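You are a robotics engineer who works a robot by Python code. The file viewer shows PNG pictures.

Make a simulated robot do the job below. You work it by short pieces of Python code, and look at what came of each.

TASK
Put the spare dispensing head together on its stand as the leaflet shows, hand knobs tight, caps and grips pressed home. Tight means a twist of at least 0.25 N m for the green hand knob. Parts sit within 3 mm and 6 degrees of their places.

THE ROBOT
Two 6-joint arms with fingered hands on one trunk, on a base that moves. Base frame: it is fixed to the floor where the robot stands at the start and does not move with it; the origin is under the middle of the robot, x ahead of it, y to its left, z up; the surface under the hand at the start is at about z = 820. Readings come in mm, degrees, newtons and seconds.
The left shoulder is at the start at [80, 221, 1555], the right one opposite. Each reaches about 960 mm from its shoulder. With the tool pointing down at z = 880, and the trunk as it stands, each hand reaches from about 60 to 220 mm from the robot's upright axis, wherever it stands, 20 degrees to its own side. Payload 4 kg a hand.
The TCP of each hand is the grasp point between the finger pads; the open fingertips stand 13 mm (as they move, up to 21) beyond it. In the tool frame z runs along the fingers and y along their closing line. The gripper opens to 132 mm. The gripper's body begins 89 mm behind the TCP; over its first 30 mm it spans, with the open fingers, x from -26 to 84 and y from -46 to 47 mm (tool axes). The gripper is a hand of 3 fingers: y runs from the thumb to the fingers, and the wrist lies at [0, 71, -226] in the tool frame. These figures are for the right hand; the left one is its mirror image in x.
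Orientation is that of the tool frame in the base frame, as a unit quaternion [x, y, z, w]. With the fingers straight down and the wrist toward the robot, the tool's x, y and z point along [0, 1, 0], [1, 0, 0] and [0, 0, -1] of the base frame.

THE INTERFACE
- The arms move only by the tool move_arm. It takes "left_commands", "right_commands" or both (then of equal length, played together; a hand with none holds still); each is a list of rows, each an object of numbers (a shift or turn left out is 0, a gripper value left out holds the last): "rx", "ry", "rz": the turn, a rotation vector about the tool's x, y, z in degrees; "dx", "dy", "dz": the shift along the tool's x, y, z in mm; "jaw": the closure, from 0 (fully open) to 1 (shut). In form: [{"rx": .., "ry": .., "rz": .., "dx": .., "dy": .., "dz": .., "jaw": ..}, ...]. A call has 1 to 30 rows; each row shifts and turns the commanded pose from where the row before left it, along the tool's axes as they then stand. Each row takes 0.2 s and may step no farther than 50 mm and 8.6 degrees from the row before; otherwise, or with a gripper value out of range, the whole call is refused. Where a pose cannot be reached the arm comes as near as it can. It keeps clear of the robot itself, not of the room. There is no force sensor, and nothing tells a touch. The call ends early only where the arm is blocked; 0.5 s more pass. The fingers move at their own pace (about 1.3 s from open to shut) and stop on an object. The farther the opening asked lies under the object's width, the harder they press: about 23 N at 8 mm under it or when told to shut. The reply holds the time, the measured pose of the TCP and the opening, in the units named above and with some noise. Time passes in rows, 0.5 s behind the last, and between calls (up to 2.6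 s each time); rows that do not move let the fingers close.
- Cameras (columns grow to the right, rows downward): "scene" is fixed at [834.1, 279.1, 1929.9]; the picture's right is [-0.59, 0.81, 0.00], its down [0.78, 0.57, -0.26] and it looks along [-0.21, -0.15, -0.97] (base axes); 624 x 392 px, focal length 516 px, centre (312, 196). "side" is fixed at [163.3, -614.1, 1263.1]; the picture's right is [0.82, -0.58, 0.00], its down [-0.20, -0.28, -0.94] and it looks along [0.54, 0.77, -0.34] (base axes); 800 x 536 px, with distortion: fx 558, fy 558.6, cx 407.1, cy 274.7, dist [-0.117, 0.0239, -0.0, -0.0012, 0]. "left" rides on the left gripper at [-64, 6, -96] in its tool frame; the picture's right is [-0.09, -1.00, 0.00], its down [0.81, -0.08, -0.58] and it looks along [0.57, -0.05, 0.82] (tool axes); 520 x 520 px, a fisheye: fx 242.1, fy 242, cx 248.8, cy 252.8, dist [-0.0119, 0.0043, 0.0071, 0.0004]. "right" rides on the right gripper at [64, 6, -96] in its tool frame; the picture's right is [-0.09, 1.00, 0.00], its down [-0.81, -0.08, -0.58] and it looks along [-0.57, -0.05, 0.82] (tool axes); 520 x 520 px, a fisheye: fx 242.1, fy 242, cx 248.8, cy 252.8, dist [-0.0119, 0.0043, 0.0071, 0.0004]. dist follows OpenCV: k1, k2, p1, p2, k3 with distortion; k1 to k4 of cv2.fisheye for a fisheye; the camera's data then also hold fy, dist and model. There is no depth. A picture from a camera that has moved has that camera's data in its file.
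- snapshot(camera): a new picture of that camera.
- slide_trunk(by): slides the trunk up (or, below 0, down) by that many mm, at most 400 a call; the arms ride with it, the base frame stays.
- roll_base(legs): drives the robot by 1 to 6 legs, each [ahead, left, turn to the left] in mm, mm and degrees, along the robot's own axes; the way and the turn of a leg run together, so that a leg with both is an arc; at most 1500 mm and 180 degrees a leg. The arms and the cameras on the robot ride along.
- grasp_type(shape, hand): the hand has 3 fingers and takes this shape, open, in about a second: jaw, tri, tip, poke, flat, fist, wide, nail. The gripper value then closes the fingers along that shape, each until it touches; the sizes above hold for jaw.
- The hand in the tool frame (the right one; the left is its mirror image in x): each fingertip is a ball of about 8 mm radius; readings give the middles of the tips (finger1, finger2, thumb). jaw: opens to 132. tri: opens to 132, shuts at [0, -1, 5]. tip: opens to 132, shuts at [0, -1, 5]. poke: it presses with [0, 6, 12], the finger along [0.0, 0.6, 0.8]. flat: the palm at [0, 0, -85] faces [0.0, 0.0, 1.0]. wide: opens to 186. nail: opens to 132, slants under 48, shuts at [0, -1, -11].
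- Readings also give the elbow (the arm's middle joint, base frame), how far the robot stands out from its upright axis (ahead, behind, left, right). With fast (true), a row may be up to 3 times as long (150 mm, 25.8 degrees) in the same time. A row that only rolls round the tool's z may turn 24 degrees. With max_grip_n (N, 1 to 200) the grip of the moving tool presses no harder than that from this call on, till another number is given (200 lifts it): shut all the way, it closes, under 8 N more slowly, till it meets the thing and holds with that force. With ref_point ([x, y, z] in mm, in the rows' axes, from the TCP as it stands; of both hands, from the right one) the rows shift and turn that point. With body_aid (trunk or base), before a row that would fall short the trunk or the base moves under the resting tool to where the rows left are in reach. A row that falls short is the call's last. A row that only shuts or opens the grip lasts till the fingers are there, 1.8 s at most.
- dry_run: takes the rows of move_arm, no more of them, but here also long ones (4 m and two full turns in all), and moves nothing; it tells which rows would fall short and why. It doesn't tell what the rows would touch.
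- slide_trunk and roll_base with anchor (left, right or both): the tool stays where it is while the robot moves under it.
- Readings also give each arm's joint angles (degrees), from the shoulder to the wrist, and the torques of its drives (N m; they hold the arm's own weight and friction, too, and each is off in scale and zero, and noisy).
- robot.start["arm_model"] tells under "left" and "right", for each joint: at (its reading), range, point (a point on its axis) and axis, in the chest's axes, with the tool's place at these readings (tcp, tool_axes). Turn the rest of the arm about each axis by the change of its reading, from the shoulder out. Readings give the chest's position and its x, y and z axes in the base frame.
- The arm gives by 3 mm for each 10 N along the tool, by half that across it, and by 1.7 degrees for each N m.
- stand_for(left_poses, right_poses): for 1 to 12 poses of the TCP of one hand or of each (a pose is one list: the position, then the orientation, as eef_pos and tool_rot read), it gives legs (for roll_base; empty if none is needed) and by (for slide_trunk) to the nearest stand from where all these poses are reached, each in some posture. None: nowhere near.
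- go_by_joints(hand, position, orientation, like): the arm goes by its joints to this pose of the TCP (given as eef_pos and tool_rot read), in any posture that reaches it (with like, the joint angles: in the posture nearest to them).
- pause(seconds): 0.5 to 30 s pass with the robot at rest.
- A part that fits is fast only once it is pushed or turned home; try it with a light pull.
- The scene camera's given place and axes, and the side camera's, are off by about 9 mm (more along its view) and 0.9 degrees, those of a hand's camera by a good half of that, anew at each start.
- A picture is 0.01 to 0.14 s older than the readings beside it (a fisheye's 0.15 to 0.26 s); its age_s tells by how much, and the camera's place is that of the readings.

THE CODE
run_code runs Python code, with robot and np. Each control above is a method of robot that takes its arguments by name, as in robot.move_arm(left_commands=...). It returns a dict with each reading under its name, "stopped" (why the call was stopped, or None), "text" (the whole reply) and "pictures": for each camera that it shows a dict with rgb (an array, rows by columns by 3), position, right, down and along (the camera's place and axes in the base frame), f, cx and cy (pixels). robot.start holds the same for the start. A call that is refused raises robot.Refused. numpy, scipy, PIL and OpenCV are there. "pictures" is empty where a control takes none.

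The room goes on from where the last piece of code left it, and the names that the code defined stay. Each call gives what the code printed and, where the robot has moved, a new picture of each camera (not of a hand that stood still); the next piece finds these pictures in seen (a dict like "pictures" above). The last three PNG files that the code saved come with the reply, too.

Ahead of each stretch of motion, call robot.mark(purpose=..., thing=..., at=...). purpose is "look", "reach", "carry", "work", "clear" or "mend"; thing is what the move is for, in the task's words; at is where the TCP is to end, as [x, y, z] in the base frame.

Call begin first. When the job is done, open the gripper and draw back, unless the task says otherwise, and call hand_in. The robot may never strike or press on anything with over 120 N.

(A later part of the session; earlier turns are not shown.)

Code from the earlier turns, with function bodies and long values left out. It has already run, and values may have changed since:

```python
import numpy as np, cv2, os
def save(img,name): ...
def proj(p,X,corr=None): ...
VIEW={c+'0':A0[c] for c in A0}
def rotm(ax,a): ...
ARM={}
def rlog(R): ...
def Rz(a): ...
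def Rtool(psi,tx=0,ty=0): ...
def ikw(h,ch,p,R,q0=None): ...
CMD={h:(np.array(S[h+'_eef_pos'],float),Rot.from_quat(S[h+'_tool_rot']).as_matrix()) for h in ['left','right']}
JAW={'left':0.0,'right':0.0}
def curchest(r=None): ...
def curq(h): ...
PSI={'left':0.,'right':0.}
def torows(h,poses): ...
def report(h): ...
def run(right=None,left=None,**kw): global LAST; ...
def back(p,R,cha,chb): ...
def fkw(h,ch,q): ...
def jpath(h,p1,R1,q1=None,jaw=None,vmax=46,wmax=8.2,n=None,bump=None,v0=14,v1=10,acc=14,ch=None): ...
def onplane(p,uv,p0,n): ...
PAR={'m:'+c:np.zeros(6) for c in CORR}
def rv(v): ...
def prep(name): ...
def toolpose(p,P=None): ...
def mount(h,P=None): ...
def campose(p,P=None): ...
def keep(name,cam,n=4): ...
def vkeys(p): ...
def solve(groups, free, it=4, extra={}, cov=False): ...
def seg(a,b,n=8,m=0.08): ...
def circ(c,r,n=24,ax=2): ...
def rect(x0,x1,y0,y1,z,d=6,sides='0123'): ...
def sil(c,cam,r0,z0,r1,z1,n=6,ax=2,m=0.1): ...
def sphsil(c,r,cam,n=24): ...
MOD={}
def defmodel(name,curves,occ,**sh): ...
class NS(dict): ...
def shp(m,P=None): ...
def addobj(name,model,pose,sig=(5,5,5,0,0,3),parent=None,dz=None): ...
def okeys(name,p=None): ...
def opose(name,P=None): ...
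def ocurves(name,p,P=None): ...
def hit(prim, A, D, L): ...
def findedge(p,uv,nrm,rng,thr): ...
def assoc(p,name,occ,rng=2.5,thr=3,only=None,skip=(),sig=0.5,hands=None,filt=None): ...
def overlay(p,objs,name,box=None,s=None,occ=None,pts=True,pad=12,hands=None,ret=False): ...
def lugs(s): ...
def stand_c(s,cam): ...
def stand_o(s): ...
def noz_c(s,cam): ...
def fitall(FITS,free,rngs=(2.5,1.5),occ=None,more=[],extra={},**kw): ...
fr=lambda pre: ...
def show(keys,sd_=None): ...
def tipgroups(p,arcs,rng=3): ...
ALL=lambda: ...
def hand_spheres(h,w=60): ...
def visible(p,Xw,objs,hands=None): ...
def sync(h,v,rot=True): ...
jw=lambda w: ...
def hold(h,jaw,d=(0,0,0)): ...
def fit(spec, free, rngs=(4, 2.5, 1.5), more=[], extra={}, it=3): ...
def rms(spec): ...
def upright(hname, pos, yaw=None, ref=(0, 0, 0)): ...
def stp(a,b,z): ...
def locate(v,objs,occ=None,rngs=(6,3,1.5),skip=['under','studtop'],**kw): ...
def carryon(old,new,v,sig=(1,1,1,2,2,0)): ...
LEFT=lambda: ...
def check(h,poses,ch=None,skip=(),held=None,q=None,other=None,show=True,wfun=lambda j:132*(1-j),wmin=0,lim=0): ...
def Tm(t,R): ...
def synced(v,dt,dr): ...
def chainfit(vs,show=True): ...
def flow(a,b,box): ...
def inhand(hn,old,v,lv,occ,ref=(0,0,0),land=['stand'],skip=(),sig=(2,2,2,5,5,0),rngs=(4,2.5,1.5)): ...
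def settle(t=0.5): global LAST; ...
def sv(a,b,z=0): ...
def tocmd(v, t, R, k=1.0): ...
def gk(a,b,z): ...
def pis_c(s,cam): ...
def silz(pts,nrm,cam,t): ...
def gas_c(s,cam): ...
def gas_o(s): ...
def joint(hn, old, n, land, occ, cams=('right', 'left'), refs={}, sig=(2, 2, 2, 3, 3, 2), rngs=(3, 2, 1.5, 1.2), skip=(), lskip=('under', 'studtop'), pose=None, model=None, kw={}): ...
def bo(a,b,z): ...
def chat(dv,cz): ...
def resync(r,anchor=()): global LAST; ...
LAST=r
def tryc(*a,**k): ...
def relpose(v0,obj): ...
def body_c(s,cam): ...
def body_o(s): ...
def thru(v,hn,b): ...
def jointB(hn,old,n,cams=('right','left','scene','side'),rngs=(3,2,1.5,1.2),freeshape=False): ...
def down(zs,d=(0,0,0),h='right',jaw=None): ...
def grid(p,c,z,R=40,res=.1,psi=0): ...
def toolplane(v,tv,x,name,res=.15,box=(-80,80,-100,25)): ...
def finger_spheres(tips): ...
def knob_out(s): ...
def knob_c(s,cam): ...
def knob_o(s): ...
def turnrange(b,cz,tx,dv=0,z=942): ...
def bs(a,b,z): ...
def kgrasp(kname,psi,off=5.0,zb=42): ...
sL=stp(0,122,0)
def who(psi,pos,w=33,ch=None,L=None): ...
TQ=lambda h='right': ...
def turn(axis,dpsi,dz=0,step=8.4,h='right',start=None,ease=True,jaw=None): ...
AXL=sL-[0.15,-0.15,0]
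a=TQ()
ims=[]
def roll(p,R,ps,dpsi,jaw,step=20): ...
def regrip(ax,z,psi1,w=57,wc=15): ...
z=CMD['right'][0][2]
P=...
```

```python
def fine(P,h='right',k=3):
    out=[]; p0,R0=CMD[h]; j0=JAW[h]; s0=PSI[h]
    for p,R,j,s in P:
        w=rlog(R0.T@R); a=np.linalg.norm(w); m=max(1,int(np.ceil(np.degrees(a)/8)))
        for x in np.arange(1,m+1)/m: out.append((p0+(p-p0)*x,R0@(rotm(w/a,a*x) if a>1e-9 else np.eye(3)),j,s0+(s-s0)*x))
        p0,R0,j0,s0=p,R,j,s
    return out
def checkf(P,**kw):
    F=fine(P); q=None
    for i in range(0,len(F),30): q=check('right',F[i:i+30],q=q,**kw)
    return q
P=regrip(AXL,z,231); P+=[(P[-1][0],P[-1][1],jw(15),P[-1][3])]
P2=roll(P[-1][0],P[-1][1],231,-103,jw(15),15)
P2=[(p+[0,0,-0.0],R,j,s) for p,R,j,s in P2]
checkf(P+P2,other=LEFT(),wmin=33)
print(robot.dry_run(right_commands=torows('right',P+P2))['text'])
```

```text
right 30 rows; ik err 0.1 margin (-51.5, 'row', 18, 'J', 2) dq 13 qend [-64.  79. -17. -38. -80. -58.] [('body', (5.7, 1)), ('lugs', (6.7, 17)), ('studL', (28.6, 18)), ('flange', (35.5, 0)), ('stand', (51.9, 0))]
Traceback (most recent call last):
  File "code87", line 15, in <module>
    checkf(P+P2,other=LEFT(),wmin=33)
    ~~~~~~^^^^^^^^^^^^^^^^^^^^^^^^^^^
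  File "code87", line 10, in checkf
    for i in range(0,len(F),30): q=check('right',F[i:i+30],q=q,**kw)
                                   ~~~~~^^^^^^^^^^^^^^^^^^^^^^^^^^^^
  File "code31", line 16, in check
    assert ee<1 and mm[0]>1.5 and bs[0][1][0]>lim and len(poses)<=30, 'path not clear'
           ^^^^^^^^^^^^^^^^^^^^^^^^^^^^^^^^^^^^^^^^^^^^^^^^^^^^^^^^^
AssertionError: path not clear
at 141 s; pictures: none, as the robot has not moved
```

```python
print(ARM['right'].keys(), ARM['right'].get('rng',None))
ch=curchest(); q=curq('right'); print(q)
for p,R,j,s in fine(P)[:8]:
    q,e=ikw('right',ch,p,R,q); print(round(s),q.round(1),round(e,2))
print(robot.dry_run(right_commands=torows('right',P+P2))['text'])
```

```text
dict_keys(['at', 'rng', 'pt', 'ax', 'tcp', 'R']) [[-107.  107.]
 [ -66.  124.]
 [   2.  147.]
 [-164.  164.]
 [-115.  115.]
 [-172.  172.]]
[ -63.9   59.1   26.7  -31.5 -109.9  -52.8]
128 [ -63.4   60.6   23.5  -31.1 -108.3  -52.4] 0.02
128 [ -63.    66.1   12.1  -30.3 -104.4  -50.5] 0.13
134 [-63.4  72.4  -1.4 -31.8 -95.7 -51.1] 0.01
139 [-63.7  75.1  -7.5 -33.7 -90.2 -53.4] 0.02
146 [-64.   77.7 -13.2 -36.2 -84.2 -56.4] 0.01
153 [-64.3  79.8 -18.1 -38.7 -78.5 -59.3] 0.0
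159 [-64.4  81.7 -22.5 -41.2 -72.9 -62.2] 0.0
166 [-64.5  83.3 -26.4 -43.8 -67.4 -64.9] 0.0
every row is in reach
right fingertips at the last pose, as now bent (base frame): [[480.0, 549.0, 934.0], [497.0, 566.0, 934.0], [517.0, 520.0, 936.0]]
at 141 s; pictures: scene, side
```

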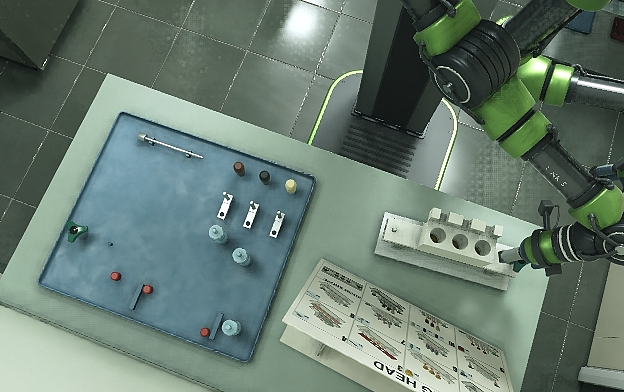

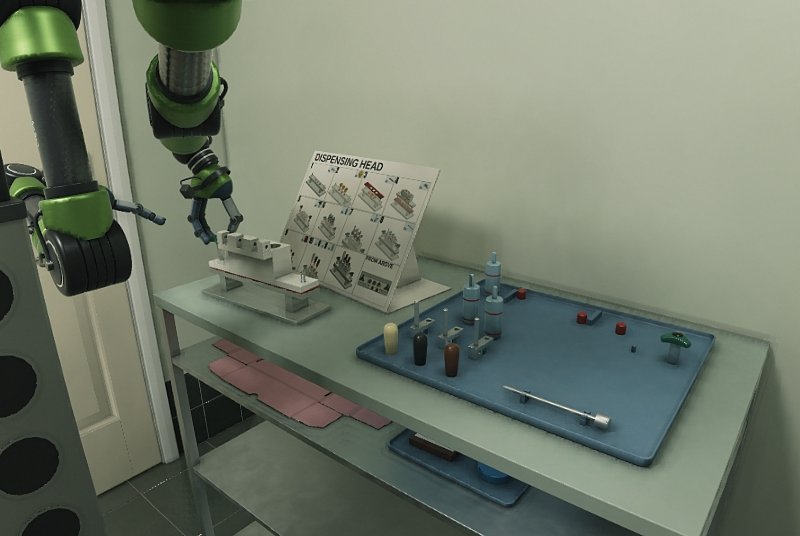

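```python
def regrip(ax,z,psi1,w=57):
    ps=PSI['right']; p=np.r_[ax[:2],z]; R=CMD['right'][1]; j=jw(w)
    P=hold('right',j)
    if np.linalg.norm(p[:2]-CMD['right'][0][:2])>0.05:
        R=R@rotm([0,0,1],-np.radians(8*np.sign(psi1-ps))); ps=ps+8*np.sign(psi1-ps); P+=[(p,R,j,ps)]
    elif abs(z-CMD['right'][0][2])>1e-3: P=[(p,R,j,ps)]
    P+=roll(p,R,ps,psi1-ps,j,22)
    return P
P=regrip(AXL,z,231); P+=[(P[-1][0],P[-1][1],jw(15),P[-1][3])]
P2=roll(P[-1][0],P[-1][1],231,-103,jw(15),15)
checkf(P+P2,other=LEFT(),wmin=33)
print(robot.dry_run(right_commands=torows('right',P+P2))['text'])
robot.mark(purpose='work',thing='green hand knob',at=[float(x) for x in P[-1][0]])
a=TQ(); run(right=P); print(TQ(),LAST['right_fingertips'])
keep('right42','right'); keep('left42','left')
sp=joint('hk42','hk41','42',['stand','B'],['stand','B'],refs={'top':(0,0,45)},sig=(2,2,2,2,2,6),pose=[0,0,-46,0,0,-120+17],rngs=(6,4,2,1.5,1.2))
overlay(VIEW['right42'],['hk42'],'/tmp/b.png',box=(160,160,330,310))
```

```text
right 30 rows; ik err 0.0 margin (6.0, 'row', 1, 'J', 4) dq 9 qend [ -65.   48.   49.  -40. -101.  -84.] [('lugs', (6.0, 18)), ('body', (7.5, 2)), ('studL', (28.8, 29)), ('flange', (34.9, 18)), ('other', (49.8, 29))]
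right 4 rows; ik err 0.0 margin (5.2, 'row', 3, 'J', 4) dq 9 qend [ -63.   59.   27.  -32. -110.  -54.] [('body', (14.3, 3)), ('studL', (28.5, 3)), ('lugs', (30.8, 3)), ('flange', (35.7, 3)), ('other', (50.6, 0))]
every row is in reach
right fingertips at the last pose, as now bent (base frame): [[480.0, 549.0, 934.0], [497.0, 566.0, 934.0], [518.0, 521.0, 936.0]]
right pos [502.7 538.2 939.3] ypr [230.99   1.84  -0.29] | off [-0.63 -0.98 -0.34] rot [ 0.08 -0.29 -0.01] | w 32.5 q [ -62.   32.   76.  -18.  -70. -154.] t 145.3 chest 1389.2
[ 1.17 19.56 -0.41 10.16 -0.36  0.94  0.26] [[11.9, 28.2, 6.6], [-12.4, 20.3, 3.7], [0.4, -24.0, 3.0]]
o:hk42 [   0.63    0.74  -44.25    1.72    1.01 -103.86] [0.19 0.25 0.16 0.26 0.27 0.29]
{('right42', 'stand'): (17, 0.15), ('right42', 'B'): (96, 0.47), ('right42', 'hk42'): (65, 0.44), ('left42', 'stand'): (71, 0.36), ('left42', 'B'): (179, 0.38), ('left42', 'hk42'): (67, 0.56)}
right42 -cmd [-0.41 -0.67 -1.3 ] [-0.11 -0.23  0.25]
hk42 tilt [0.04 0.43] yaw 107.57 {'origin': array([  0.15, 121.55,  19.26]), 'top': array([  0.18, 121.89,  64.26])}
/tmp/b.png right42 box [160, 160, 330, 310] s 6
at 145 s; pictures: scene, right, side, b.png
```

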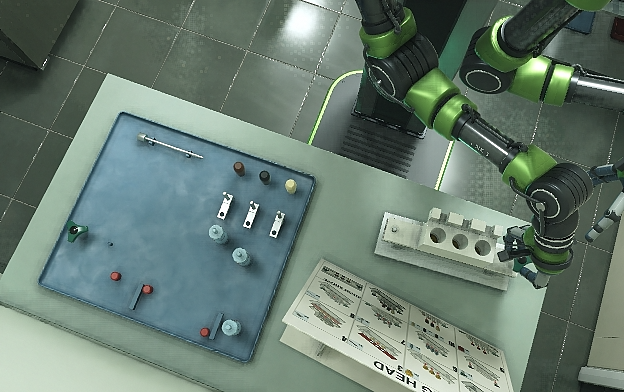

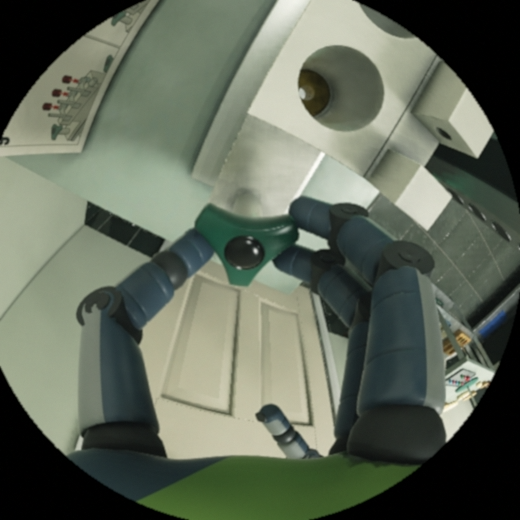

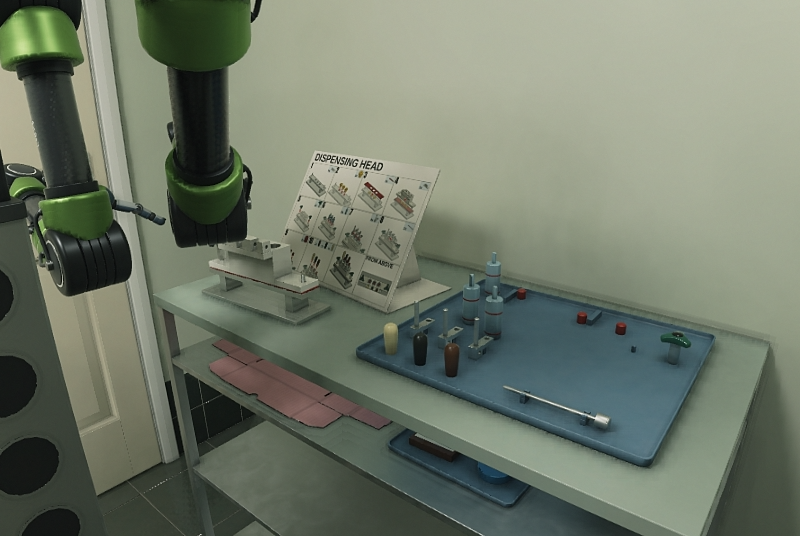

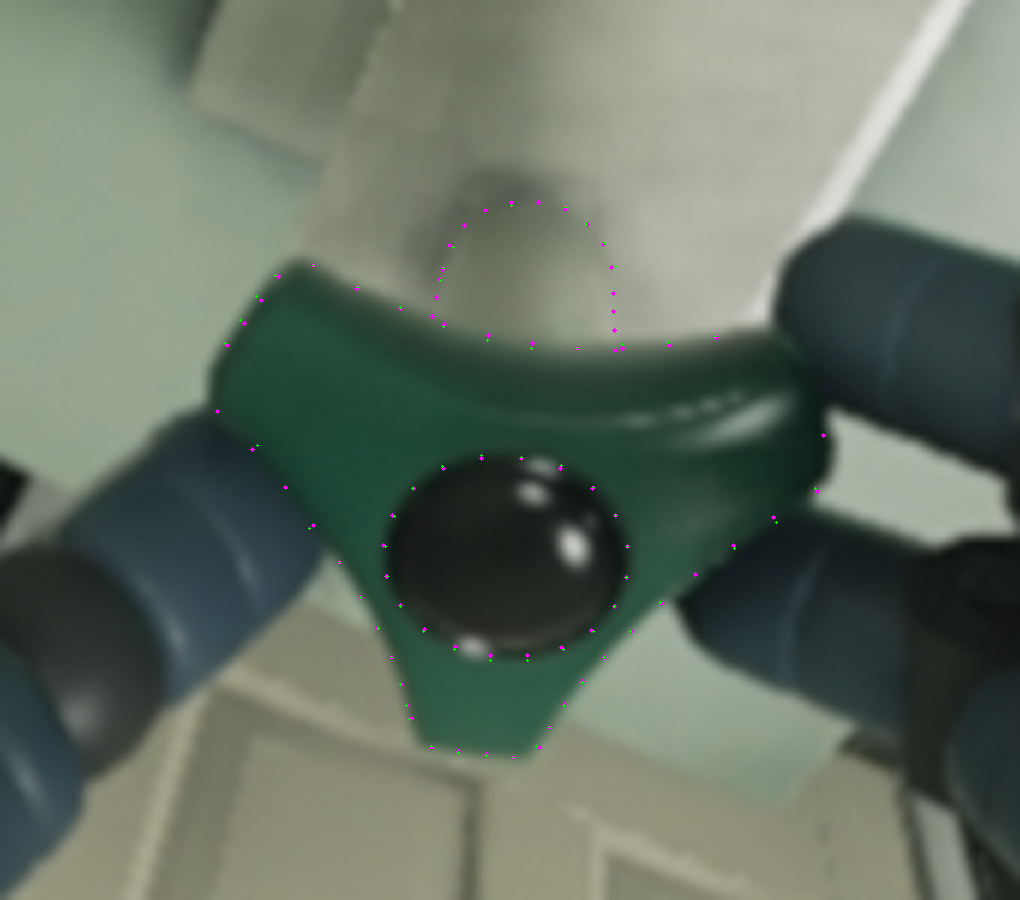

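```python
NV=[42]
def kmeas(rel,zin=-44.5,show_=True):
    NV[0]+=1; n=str(NV[0]); keep('right'+n,'right'); keep('left'+n,'left')
    sp=joint('hk'+n,'hk41',n,['stand','B'],['stand','B'],refs={'top':(0,0,45)},sig=(2,2,2,2,2,10),pose=[0,0,zin,0,0,rel],rngs=(6,4,2,1.5,1.2))
    if show_: overlay(VIEW['right'+n],['hk'+n],'/tmp/b.png',box=(160,160,330,310))
    return n
robot.mark(purpose='work',thing='green hand knob',at=[float(x) for x in P2[-1][0]])
a=TQ(); run(right=P2); print(TQ(),LAST['right_fingertips'])
kmeas(-104)
```

```text
right pos [502.3 538.5 939.1] ypr [127.92  -0.2   -1.52] | off [-1.03 -0.68 -0.54] rot [-0.44 -0.43 -0.09] | w 32.0 q [ -64.   58.   29.  -32. -111.  -53.] t 147.5 chest 1391.2
[ 3.19 25.2  -0.73  8.85 -0.87 -0.12  0.33] [[11.9, 28.2, 6.6], [-11.9, 18.9, 3.9], [0.0, -23.3, 2.7]]
o:hk43 [  -0.65    1.13  -45.14   -0.71    1.03 -104.11] [0.21 0.24 0.19 0.28 0.29 0.29]
{('right43', 'stand'): (23, 0.46), ('right43', 'B'): (144, 0.34), ('right43', 'hk43'): (62, 0.45), ('left43', 'stand'): (71, 0.38), ('left43', 'B'): (235, 0.44), ('left43', 'hk43'): (34, 0.46)}
right43 -cmd [ 0.24  0.41 -0.7 ] [-0.23 -0.52  0.19]
hk43 tilt [-0.56 -0.05] yaw 4.26 {'origin': array([  0.61, 122.19,  18.96]), 'top': array([  0.17, 122.14,  63.96])}
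/tmp/b.png right43 box [160, 160, 330, 310] s 6
at 147 s; pictures: scene, right, side, b.png
```

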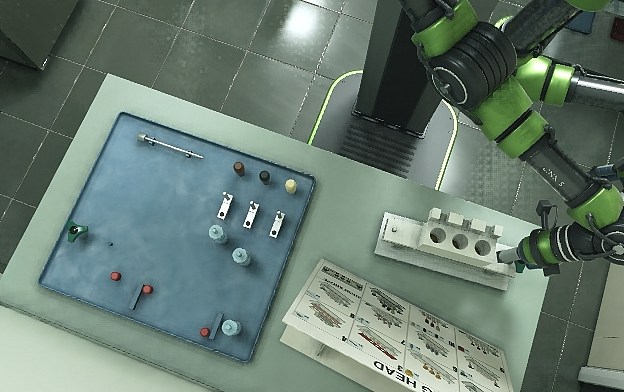

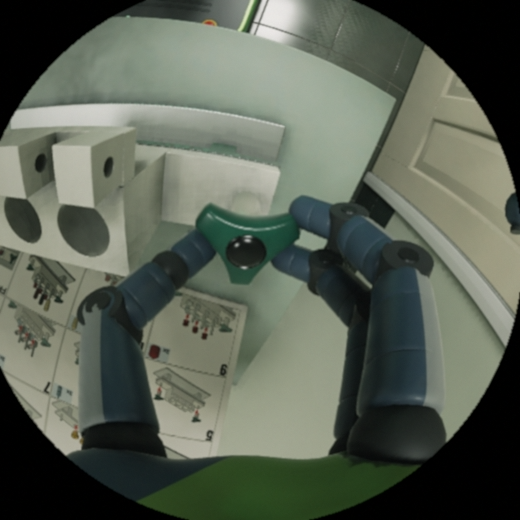

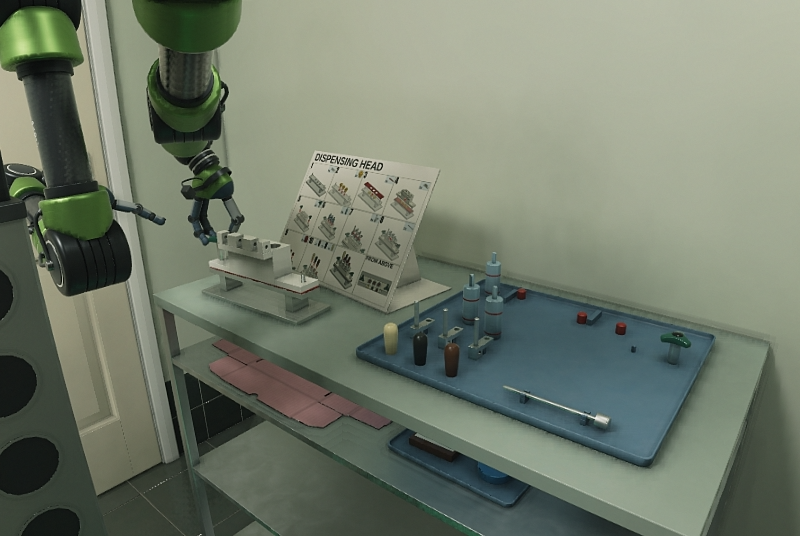

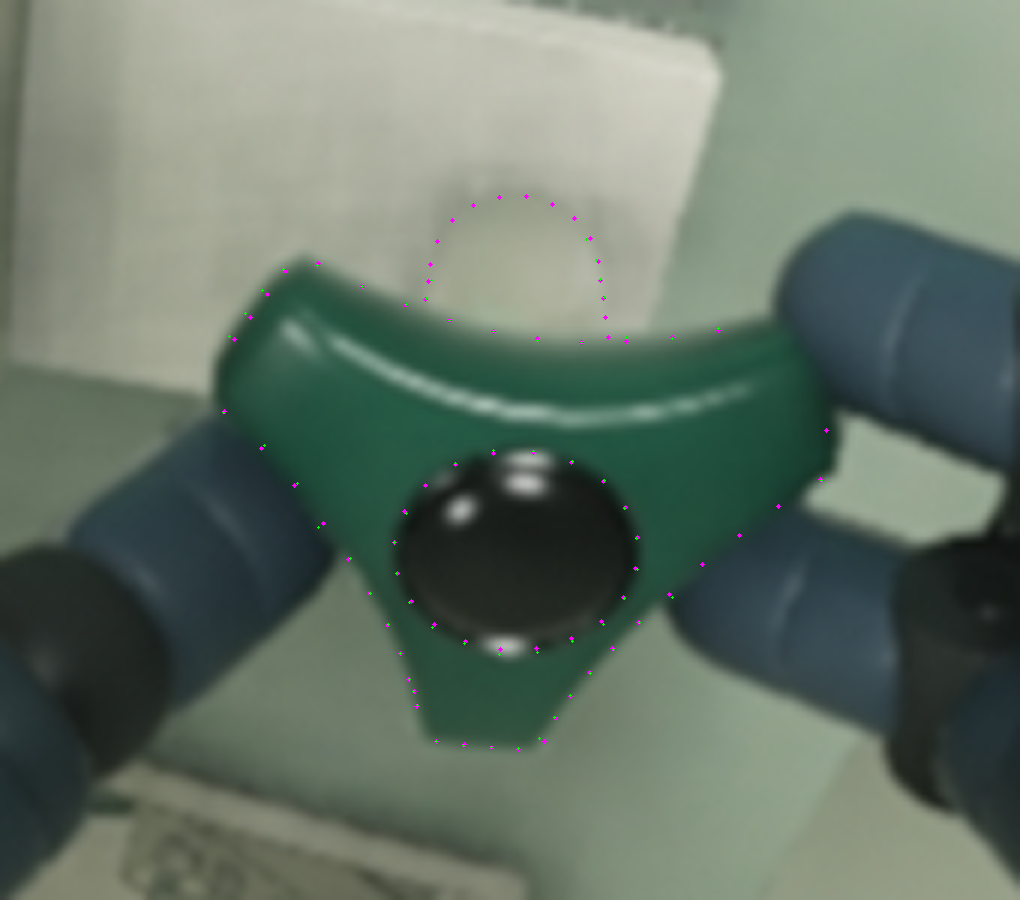

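```python
keep('left43b','left',12)
ims=[]
ref=VIEW['left40']['rgb']
for n in ('left39','left40','left41b','left42','left43b'):
    im=VIEW[n]['rgb']; f=flow(ref,im,(290,196,335,224)); print(n,f)
    M=np.array([[12,0,-12*(305+f[0])+6],[0,12,-12*(215+f[1])+6]],np.float32)
    w=cv2.warpAffine(im,M,(360,360),flags=cv2.INTER_CUBIC).astype(np.float32)
    w=np.clip((w-70)*1.7,0,255).astype(np.uint8)
    for k in range(0,360,60): w[k,::4]=(255,0,0); w[::4,k]=(255,0,0)
    ims.append(w)
save(np.vstack([np.hstack(ims[:3]),np.hstack([ims[3],ims[4],ims[1]])]),'/tmp/a.png')
```

```text
left39 [0.1  0.15]
left40 [ 0. -0.]
left41b [ 0.02 -0.01]
left42 [0.14 0.15]
left43b [-0.02  0.33]
at 147 s; pictures: a.png
```

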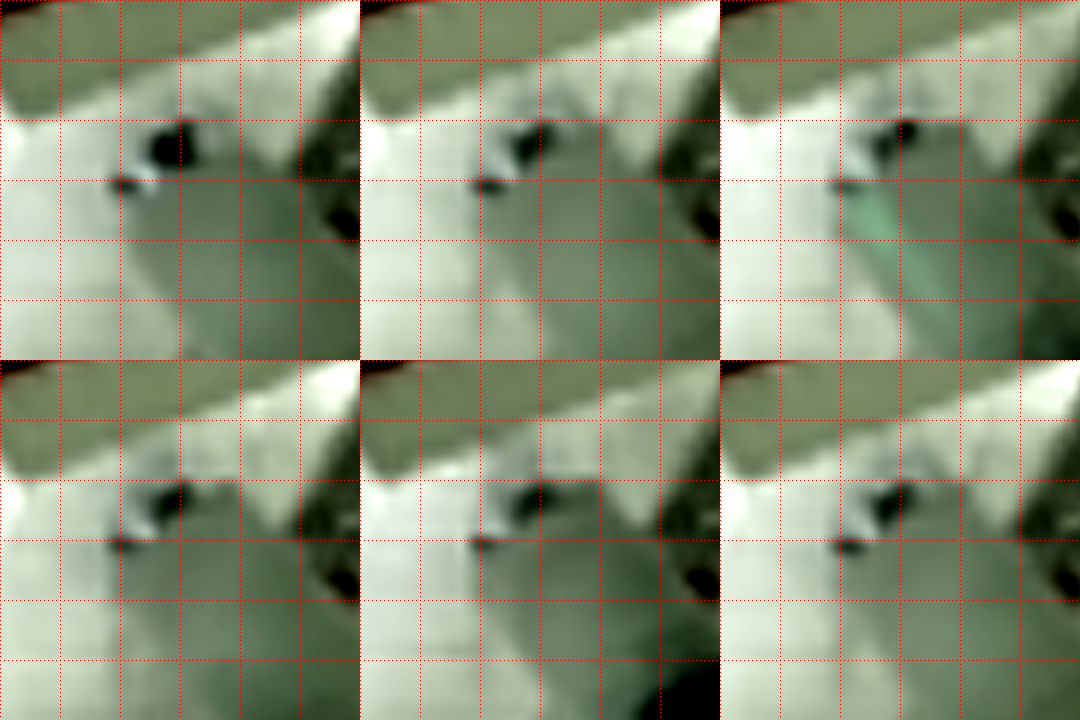

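```python
def cycle(ax,z,ps1,ps2,push=1.5,w=57,step=15,wc=15):
    P=regrip(ax,z,ps1,w); p,R,j,ps=P[-1]; j=jw(wc); P+=[(p,R,j,ps)]
    p=p+[0,0,-push]; R=R@rotm([0,0,1],np.radians(8)); ps-=8; P+=[(p,R,j,ps)]
    n=int(np.ceil(abs(ps2-ps)/step+0.45)); w_=np.ones(n); w_[-1]=.55; s=np.cumsum(w_)/w_.sum()
    P+=[(p.copy(),R@rotm([0,0,1],-np.radians((ps2-ps)*x)),j,ps+(ps2-ps)*x) for x in s]
    return P
P=cycle(AXL,939.6,231,128)
checkf(P,other=LEFT(),wmin=33)
robot.mark(purpose='work',thing='green hand knob',at=[float(x) for x in P[-1][0]])
run(right=P); print(TQ(),LAST['right_fingertips'])
kmeas(-87,-44)
```

```text
right 30 rows; ik err 0.0 margin (5.8, 'row', 0, 'J', 4) dq 8 qend [ -64.   50.   44.  -39. -104.  -77.] [('body', (5.3, 0)), ('lugs', (6.0, 16)), ('studL', (27.5, 29)), ('flange', (33.7, 19)), ('other', (49.8, 28))]
right 3 rows; ik err 0.0 margin (6.2, 'row', 2, 'J', 4) dq 9 qend [ -63.   59.   26.  -31. -109.  -53.] [('body', (13.7, 2)), ('studL', (27.2, 2)), ('lugs', (30.9, 2)), ('flange', (34.2, 2)), ('stand', (50.5, 2))]
right pos [504.1 539.  937.5] ypr [128.07  -0.53  -1.64] | off [ 0.77 -0.18 -0.6 ] rot [-0.11 -0.32  0.06] | w 35.9 q [ -64.   58.   29.  -32. -111.  -54.] t 152.8 chest 1390.3
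[ 0.24 22.85 -0.85  7.97  0.01 -0.35  0.15] [[12.5, 29.6, 5.7], [-13.0, 17.8, 3.3], [-0.1, -25.0, 3.6]]
o:hk44 [ -0.26   1.71 -44.35  -0.69   1.35 -91.51] [0.21 0.24 0.19 0.28 0.27 0.27]
{('right44', 'stand'): (26, 0.64), ('right44', 'B'): (142, 0.37), ('right44', 'hk44'): (63, 0.41), ('left44', 'stand'): (71, 0.37), ('left44', 'B'): (232, 0.44), ('left44', 'hk44'): (41, 0.57)}
right44 -cmd [ 0.78  0.33 -0.48] [-0.04 -0.23  0.28]
hk44 tilt [-0.24 -0.06] yaw 16.95 {'origin': array([  0.24, 122.31,  18.42]), 'top': array([  0.05, 122.26,  63.42])}
/tmp/b.png right44 box [160, 160, 330, 310] s 6
at 153 s; pictures: scene, right, side, b.png
```

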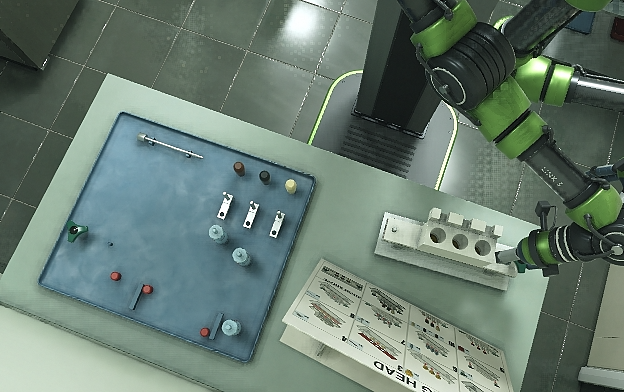

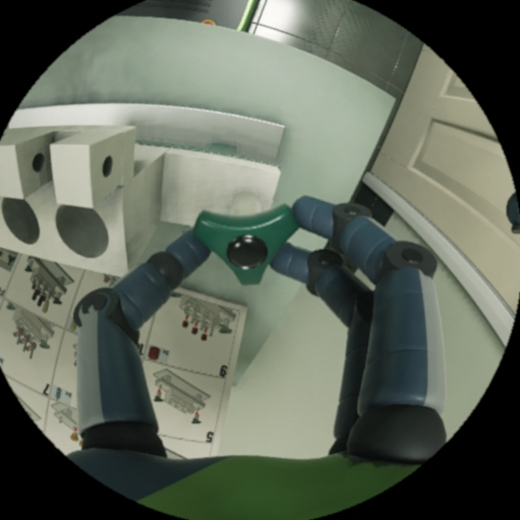

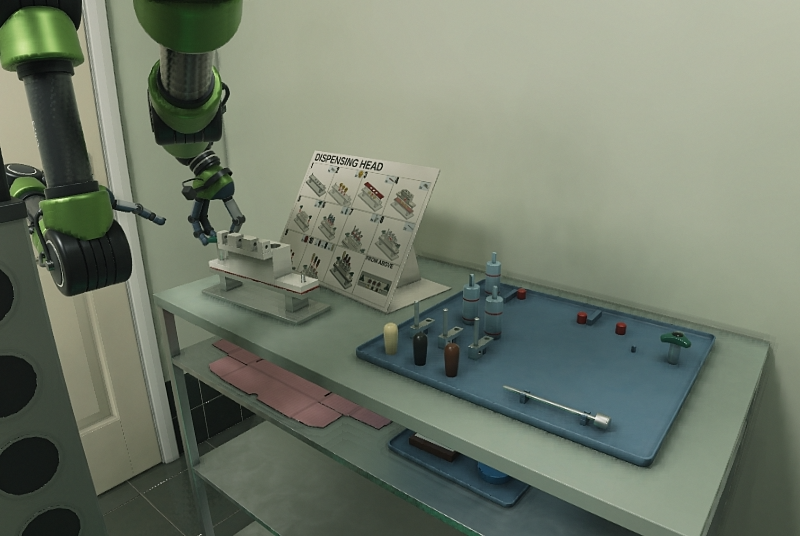

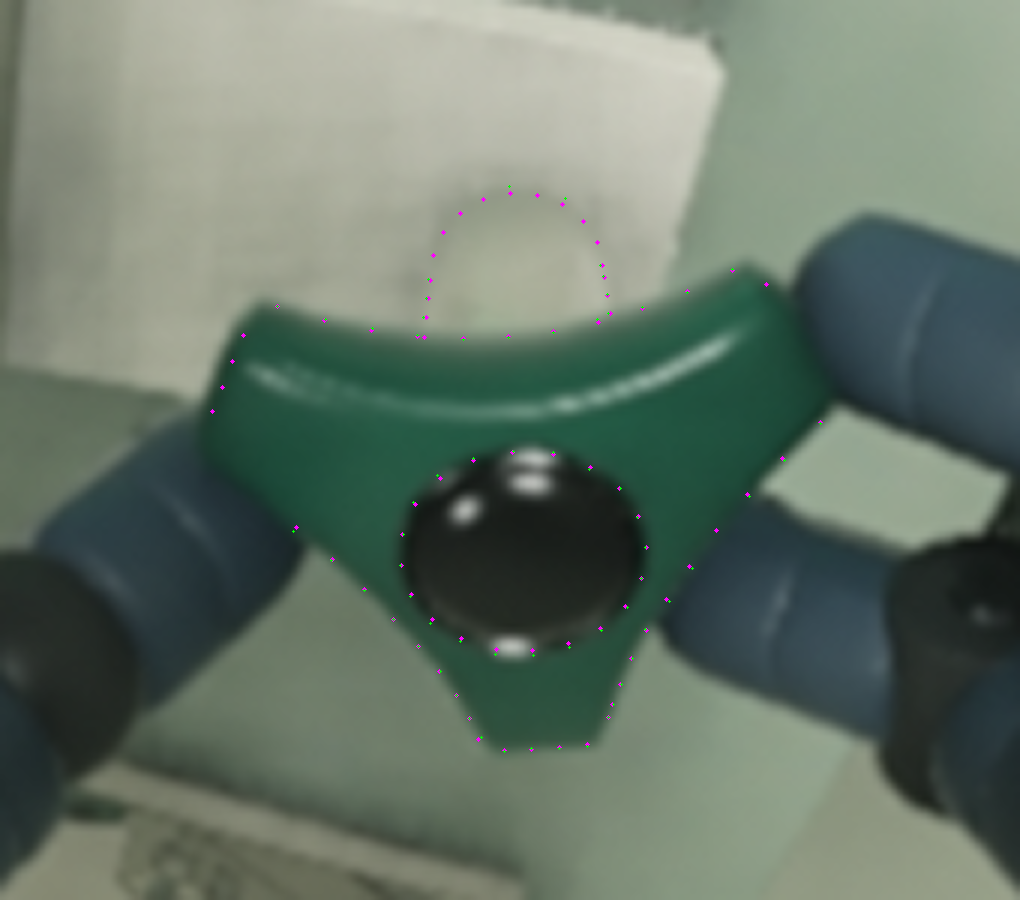

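```python
def cycles(ax,z,ps1,ps2,n,dz=0.5,**kw):
    sv_=(CMD['right'],JAW['right'],PSI['right']); P=[]
    for i in range(n):
        P+=cycle(ax,z-i*dz,ps1,ps2,push=dz,**kw); CMD['right']=P[-1][:2]; JAW['right']=P[-1][2]; PSI['right']=P[-1][3]
    CMD['right'],JAW['right'],PSI['right']=sv_
    return P
for k in range(2):
    P=cycles(AXL,CMD['right'][0][2],231,128,2,step=19,wc=8); print(len(P))
    checkf(P,other=LEFT(),wmin=33,show=False)
    robot.mark(purpose='work',thing='green hand knob',at=[float(x) for x in P[-1][0]])
    run(right=P); print(TQ(),LAST['right_fingertips'])
    n=kmeas((PAR['o:hk%d'%NV[0]][5]+34+60)%120-60-120,-44)
    if abs((PAR['o:hk'+n][5]-PAR['o:hk%d'%(int(n)-1)][5]-34+60)%120-60)>14: print('lagging'); break
```

```text
30
right pos [502.7 537.5 936.4] ypr [128.43  -0.16  -1.63] | off [-0.63 -1.68 -0.7 ] rot [-0.4  -0.54  0.42] | w 38.9 q [ -64.   58.   28.  -32. -110.  -54.] t 163.0 chest 1391.1
[ 1.51 24.94  0.04  9.31 -0.06  0.46  0.36] [[11.7, 22.1, 3.9], [-12.8, 26.7, 5.0], [0.0, -30.0, 3.5]]
o:hk45 [   1.51    1.36  -43.34   -1.41   -0.28 -173.86] [0.26 0.21 0.18 0.26 0.34 0.36]
{('right45', 'stand'): (26, 0.56), ('right45', 'B'): (141, 0.33), ('right45', 'hk45'): (52, 0.48), ('left45', 'stand'): (71, 0.35), ('left45', 'B'): (226, 0.42), ('left45', 'hk45'): (35, 0.55)}
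right45 -cmd [ 1.12 -1.23 -0.58] [-0.43 -0.48  0.43]
hk45 tilt [-0.26  0.18] yaw -65.25 {'origin': array([ -0.15, 122.16,  18.34]), 'top': array([ -0.35, 122.3 ,  63.34])}
/tmp/b.png right45 box [160, 160, 330, 310] s 6
30
right pos [502.9 539.  934.3] ypr [128.07  -0.27  -1.67] | off [-0.43 -0.18 -1.8 ] rot [-0.29 -0.5   0.06] | w 31.4 q [ -64.   58.   28.  -32. -110.  -53.] t 173.0 chest 1389.9
[ 3.09 23.13 -0.4   8.27 -0.85 -0.9   0.17] [[11.7, 23.4, 5.1], [-12.0, 26.8, 4.3], [-0.5, -20.8, 3.1]]
o:hk46 [  -1.19    1.62  -44.39   -2.42    1.11 -144.95] [0.27 0.2  0.23 0.31 0.29 0.57]
{('right46', 'stand'): (23, 0.46), ('right46', 'B'): (136, 0.35), ('right46', 'hk46'): (31, 0.49), ('left46', 'stand'): (68, 0.32), ('left46', 'B'): (219, 0.4), ('left46', 'hk46'): (33, 0.41)}
right46 -cmd [ 0.05  0.71 -0.9 ] [-0.24 -0.5   0.63]
hk46 tilt [0.81 0.45] yaw -36.14 {'origin': array([  0.22, 121.86,  15.95]), 'top': array([  0.86, 122.21,  60.94])}
/tmp/b.png right46 box [160, 160, 330, 310] s 6
at 173 s; pictures: scene, right, side, b.png
```

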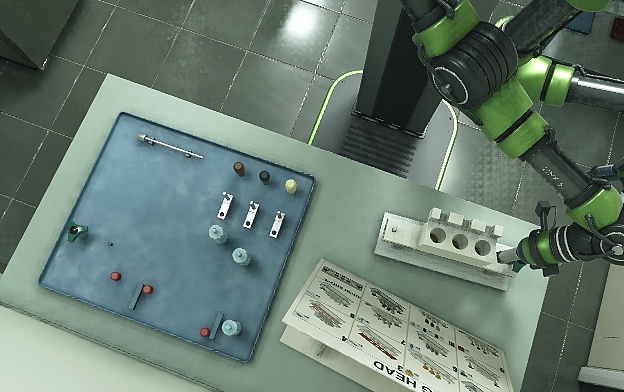

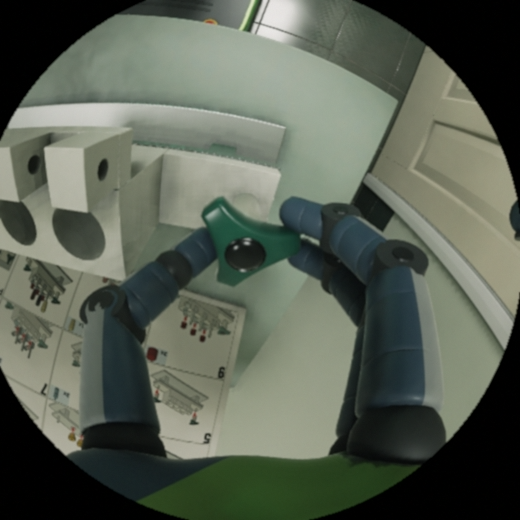

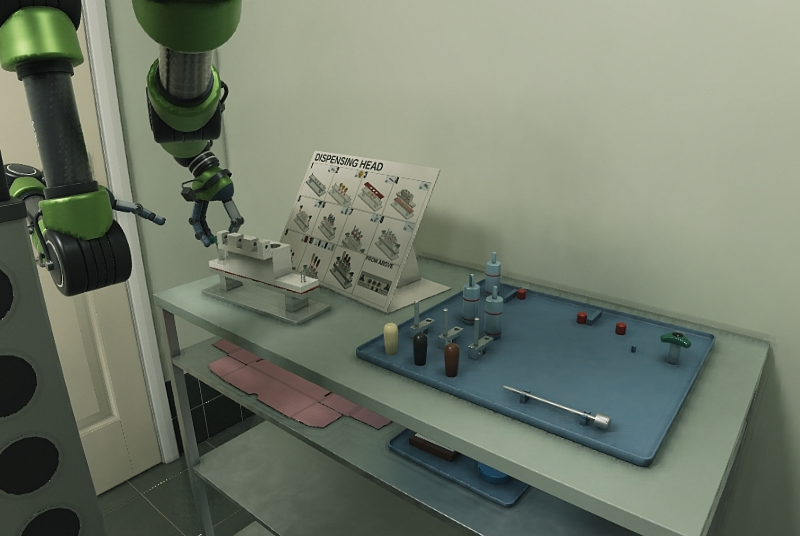

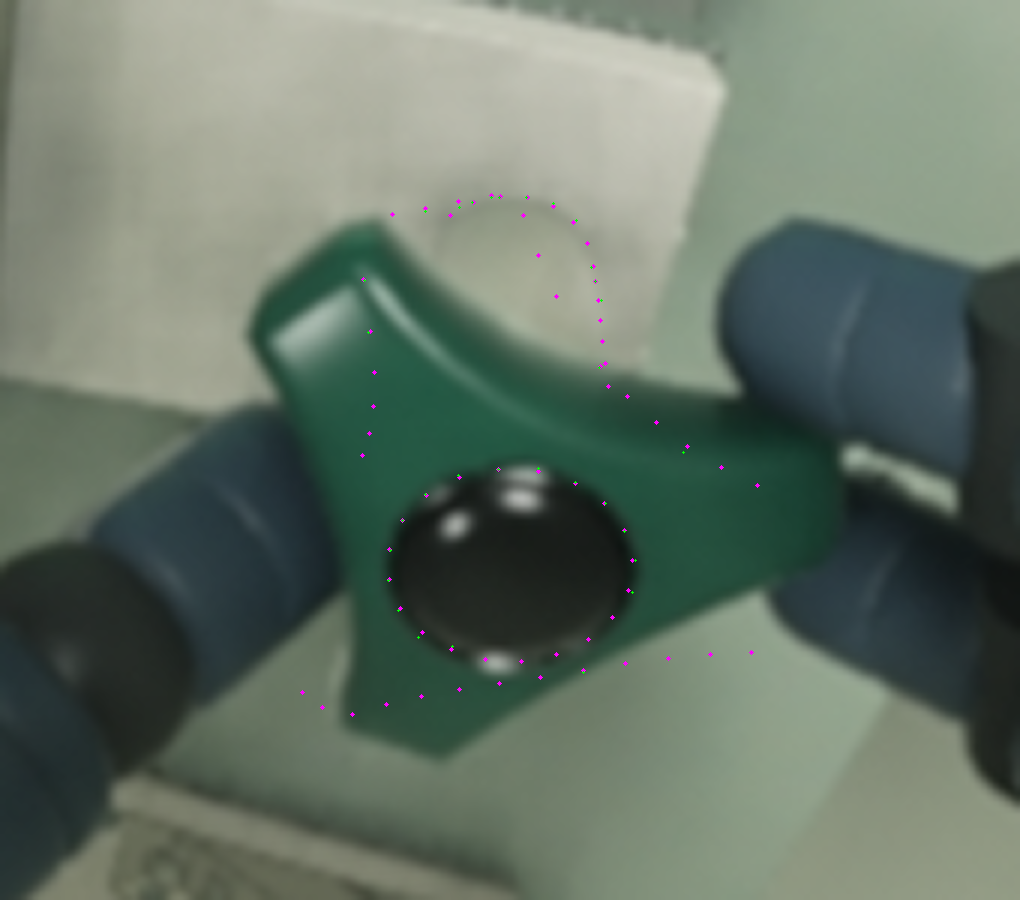

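```python
import io,contextlib
def greenmask(p):
    a=p['rgb'].astype(float); return (a[...,1]>a[...,0]*1.6)&(a[...,1]>a[...,2]*1.12)&(a[...,1]>35)
def kyaw(v,c=(0,0,-44.5)):
    p=VIEW[v]; M=cv2.GaussianBlur(greenmask(p).astype(np.float32),(0,0),1); best=[]
    for y in np.arange(-180,-60,1.):
        addobj('_t','knob',[c[0],c[1],c[2],0,0,y],(1,)*6,v); t,R=opose('_t')
        pts=np.array([[r*np.cos(a)-s*np.sin(a),r*np.sin(a)+s*np.cos(a),43.] for a in np.radians([0,120,240]) for r in (17,20,23) for s in (-5,-2.5,0,2.5,5)])
        uv=proj(p,pts@R.T+t).round().astype(int); best.append((M[uv[:,1],uv[:,0]].mean(),y))
    b=np.array(best); w=b[:,0]>=b[:,0].max()-0.04; a=np.angle(np.exp(1j*np.radians(b[w,1]*3)).mean()); return (np.degrees(a)/3+180)%120-180
def kfit(n,c=(0,0,-44.5),land=['stand','B']):
    y=kyaw('right'+n,c)
    with contextlib.redirect_stdout(io.StringIO()):
        joint('hk'+n,'hk41',n,land,land,sig=(2,2,2,2,2,10),pose=[*c,0,0,y],rngs=(5,3,2))
    return joint('hk'+n,'hk41',n,land,land,refs={'top':(0,0,45)},sig=(2,2,2,2,2,10),pose=PAR['o:hk'+n].copy(),rngs=(2,1.5,1.2))
ims=[]
for n in ('43','44','45','46'):
    print('--',n); kfit(n); ims.append(overlay(VIEW['right'+n],['hk'+n],None,box=(180,180,310,300),s=4,ret=True))
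save(np.vstack([np.hstack(ims[:2]),np.hstack(ims[2:])]),'/tmp/b.png')
ims=[]
for n in ('left40','left43b','left44','left45','left46'):
    im=VIEW[n]['rgb']; f=flow(ref,im,(290,196,335,224))
    M=np.array([[12,0,-12*(305+f[0])+6],[0,12,-12*(215+f[1])+6]],np.float32)
    w=cv2.warpAffine(im,M,(360,360),flags=cv2.INTER_CUBIC).astype(np.float32)
    w=np.clip((w-70)*1.7,0,255).astype(np.uint8)
    for k in range(0,360,60): w[k,::4]=(255,0,0); w[::4,k]=(255,0,0)
    ims.append(w)
save(np.vstack([np.hstack(ims[:3]),np.hstack([ims[3],ims[4],ims[0]])]),'/tmp/a.png')
```

```text
-- 43
o:hk43 [  -0.7     1.22  -45.12   -0.81    1.11 -104.14] [0.21 0.24 0.18 0.27 0.29 0.29]
{('right43', 'stand'): (23, 0.46), ('right43', 'B'): (144, 0.34), ('right43', 'hk43'): (63, 0.46), ('left43', 'stand'): (71, 0.38), ('left43', 'B'): (235, 0.44), ('left43', 'hk43'): (35, 0.49)}
right43 -cmd [ 0.24  0.41 -0.69] [-0.23 -0.52  0.18]
hk43 tilt [-0.49  0.05] yaw 4.22 {'origin': array([  0.55, 122.11,  18.98]), 'top': array([  0.17, 122.15,  63.98])}
-- 44
o:hk44 [ -0.27   1.77 -44.35  -0.71   1.43 -91.52] [0.21 0.24 0.19 0.28 0.27 0.27]
{('right44', 'stand'): (26, 0.64), ('right44', 'B'): (142, 0.37), ('right44', 'hk44'): (63, 0.41), ('left44', 'stand'): (71, 0.38), ('left44', 'B'): (232, 0.44), ('left44', 'hk44'): (41, 0.57)}
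right44 -cmd [ 0.78  0.33 -0.48] [-0.04 -0.23  0.28]
hk44 tilt [-0.17 -0.02] yaw 16.94 {'origin': array([  0.19, 122.28,  18.42]), 'top': array([  0.06, 122.26,  63.42])}
-- 45
o:hk45 [   1.55    1.44  -43.24   -1.39   -0.23 -173.75] [0.26 0.21 0.18 0.25 0.34 0.35]
{('right45', 'stand'): (25, 0.52), ('right45', 'B'): (141, 0.33), ('right45', 'hk45'): (54, 0.52), ('left45', 'stand'): (71, 0.35), ('left45', 'B'): (226, 0.42), ('left45', 'hk45'): (35, 0.56)}
right45 -cmd [ 1.14 -1.22 -0.57] [-0.43 -0.48  0.42]
hk45 tilt [-0.27  0.13] yaw -65.14 {'origin': array([ -0.21, 122.17,  18.45]), 'top': array([ -0.42, 122.27,  63.45])}
-- 46
o:hk46 [  -1.36    1.44  -43.27   -1.57    1.09 -120.71] [0.22 0.21 0.18 0.27 0.27 0.3 ]
{('right46', 'stand'): (23, 0.47), ('right46', 'B'): (136, 0.35), ('right46', 'hk46'): (61, 0.53), ('left46', 'stand'): (68, 0.34), ('left46', 'B'): (223, 0.41), ('left46', 'hk46'): (36, 0.55)}
right46 -cmd [ 0.05  0.7  -0.96] [-0.26 -0.5   0.64]
hk46 tilt [-0.11  0.48] yaw -11.89 {'origin': array([  0.4 , 121.7 ,  17.01]), 'top': array([  0.32, 122.08,  62.01])}
at 173 s; pictures: b.png, a.png
```

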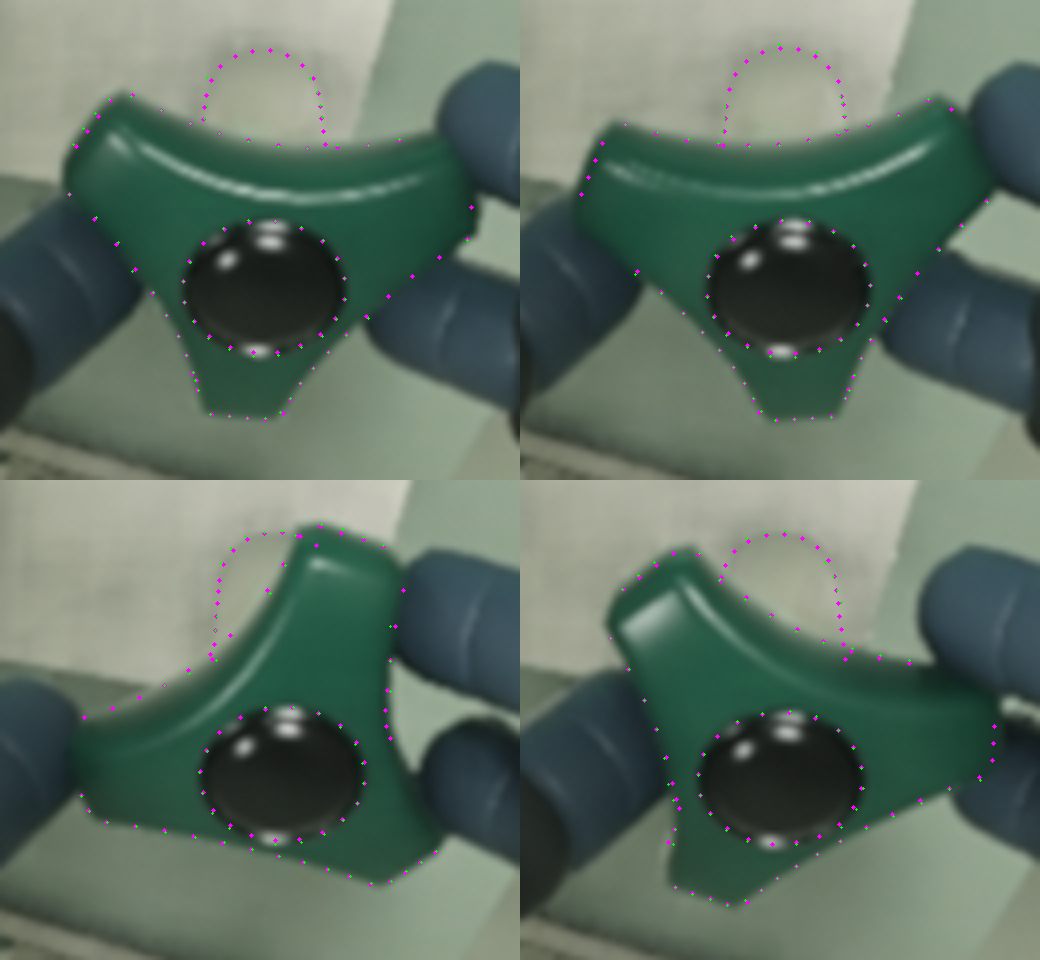

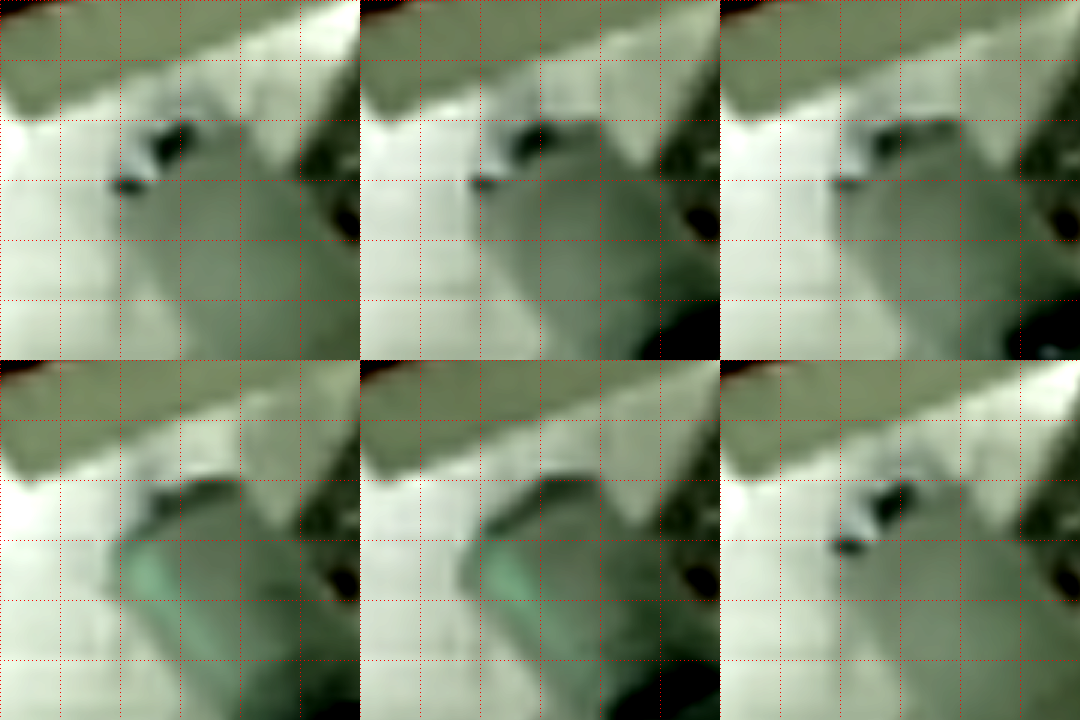

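```python
keep('scene46','scene',8); keep('side46','side',8)
print('scene right end',flow(VIEW['scene36']['rgb'],VIEW['scene46']['rgb'],(370,205,425,262)),'mid',flow(VIEW['scene36']['rgb'],VIEW['scene46']['rgb'],(420,222,490,275)))
print('side right end',flow(VIEW['side36']['rgb'],VIEW['side46']['rgb'],(270,262,340,330)),'left end',flow(VIEW['side36']['rgb'],VIEW['side46']['rgb'],(198,262,250,305)))
for n in ('41','43','44','45','46'): print(n,PAR['v:left'+n],PAR['v:right'+n])
T=[]
for i in range(10):
    T.append(robot.snapshot(camera='right').get('right_joint torques'))
print(T[:3])
```

```text
scene right end [-0.27  0.15] mid [-0.05 -0.01]
side right end [-0.25 -0.08] left end [-0.07 -0.06]
41 [-0.95 -0.43 -1.04 -0.1   0.05 -0.07] [ 0.95  0.08  0.89 -0.07  0.12 -0.13]
43 [-0.82 -0.31 -1.2  -0.09  0.03 -0.08] [ 0.92  0.89  0.03  0.08 -0.06  0.21]
44 [-0.92 -0.18 -1.34 -0.09 -0.01 -0.09] [-0.26  0.21 -0.09  0.03  0.16  0.11]
45 [-0.84 -0.14 -1.44 -0.07  0.02 -0.06] [ 1.26  0.16 -0.16 -0.05 -0.02  0.03]
46 [-0.85 -0.21 -1.3  -0.04  0.04 -0.09] [0.11 1.12 0.65 0.02 0.   0.51]
[None, None, None]
at 173 s; pictures: none, as the robot has not moved
```

```python
def kmeas2(c=(0,0,-44)):
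    NV[0]+=1; n=str(NV[0]); keep('right'+n,'right'); keep('left'+n,'left'); kfit(n,c)
    a=overlay(VIEW['right'+n],['hk'+n],None,box=(180,180,310,300),s=4,ret=True)
    b=overlay(VIEW['left'+n],['hk'+n],None,box=LBOX,s=8,ret=True,hands=[VIEW['left'+n],VIEW['right'+n]],pts=False)
    save(np.hstack([a,cv2.resize(b,(int(b.shape[1]*480/b.shape[0]),480))]),'/tmp/b.png'); return n
LBOX=(300,210,360,270)
P=cycles(AXL,CMD['right'][0][2],231,128,1,step=17,wc=8,dz=0.3)
checkf(P,other=LEFT(),wmin=33,show=False)
robot.mark(purpose='work',thing='green hand knob',at=[float(x) for x in P[-1][0]])
run(right=P); print(TQ(),LAST['right_fingertips']); kmeas2()
```

```text
right pos [503.5 539.7 934. ] ypr [128.17  -0.6   -1.78] | off [ 0.17  0.52 -1.8 ] rot [ 0.03 -0.39  0.17] | w 30.4 q [ -64.   58.   28.  -32. -110.  -53.] t 178.4 chest 1389.1
[ 2.95 25.13 -0.51  9.11 -0.61 -0.08  0.31] [[12.3, 29.1, 6.3], [-11.9, 18.6, 4.8], [-0.3, -21.5, 3.6]]
o:hk47 [  -0.68    1.86  -43.52   -1.15    1.45 -103.77] [0.21 0.22 0.18 0.27 0.29 0.29]
{('right47', 'stand'): (27, 0.62), ('right47', 'B'): (137, 0.37), ('right47', 'hk47'): (60, 0.45), ('left47', 'stand'): (70, 0.33), ('left47', 'B'): (226, 0.43), ('left47', 'hk47'): (42, 0.43)}
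right47 -cmd [ 0.62  0.58 -0.95] [ 0.   -0.3   0.32]
hk47 tilt [-0.05  0.12] yaw 4.73 {'origin': array([  0.21, 122.16,  16.47]), 'top': array([  0.17, 122.26,  61.47])}
at 178 s; pictures: scene, side, b.png
```

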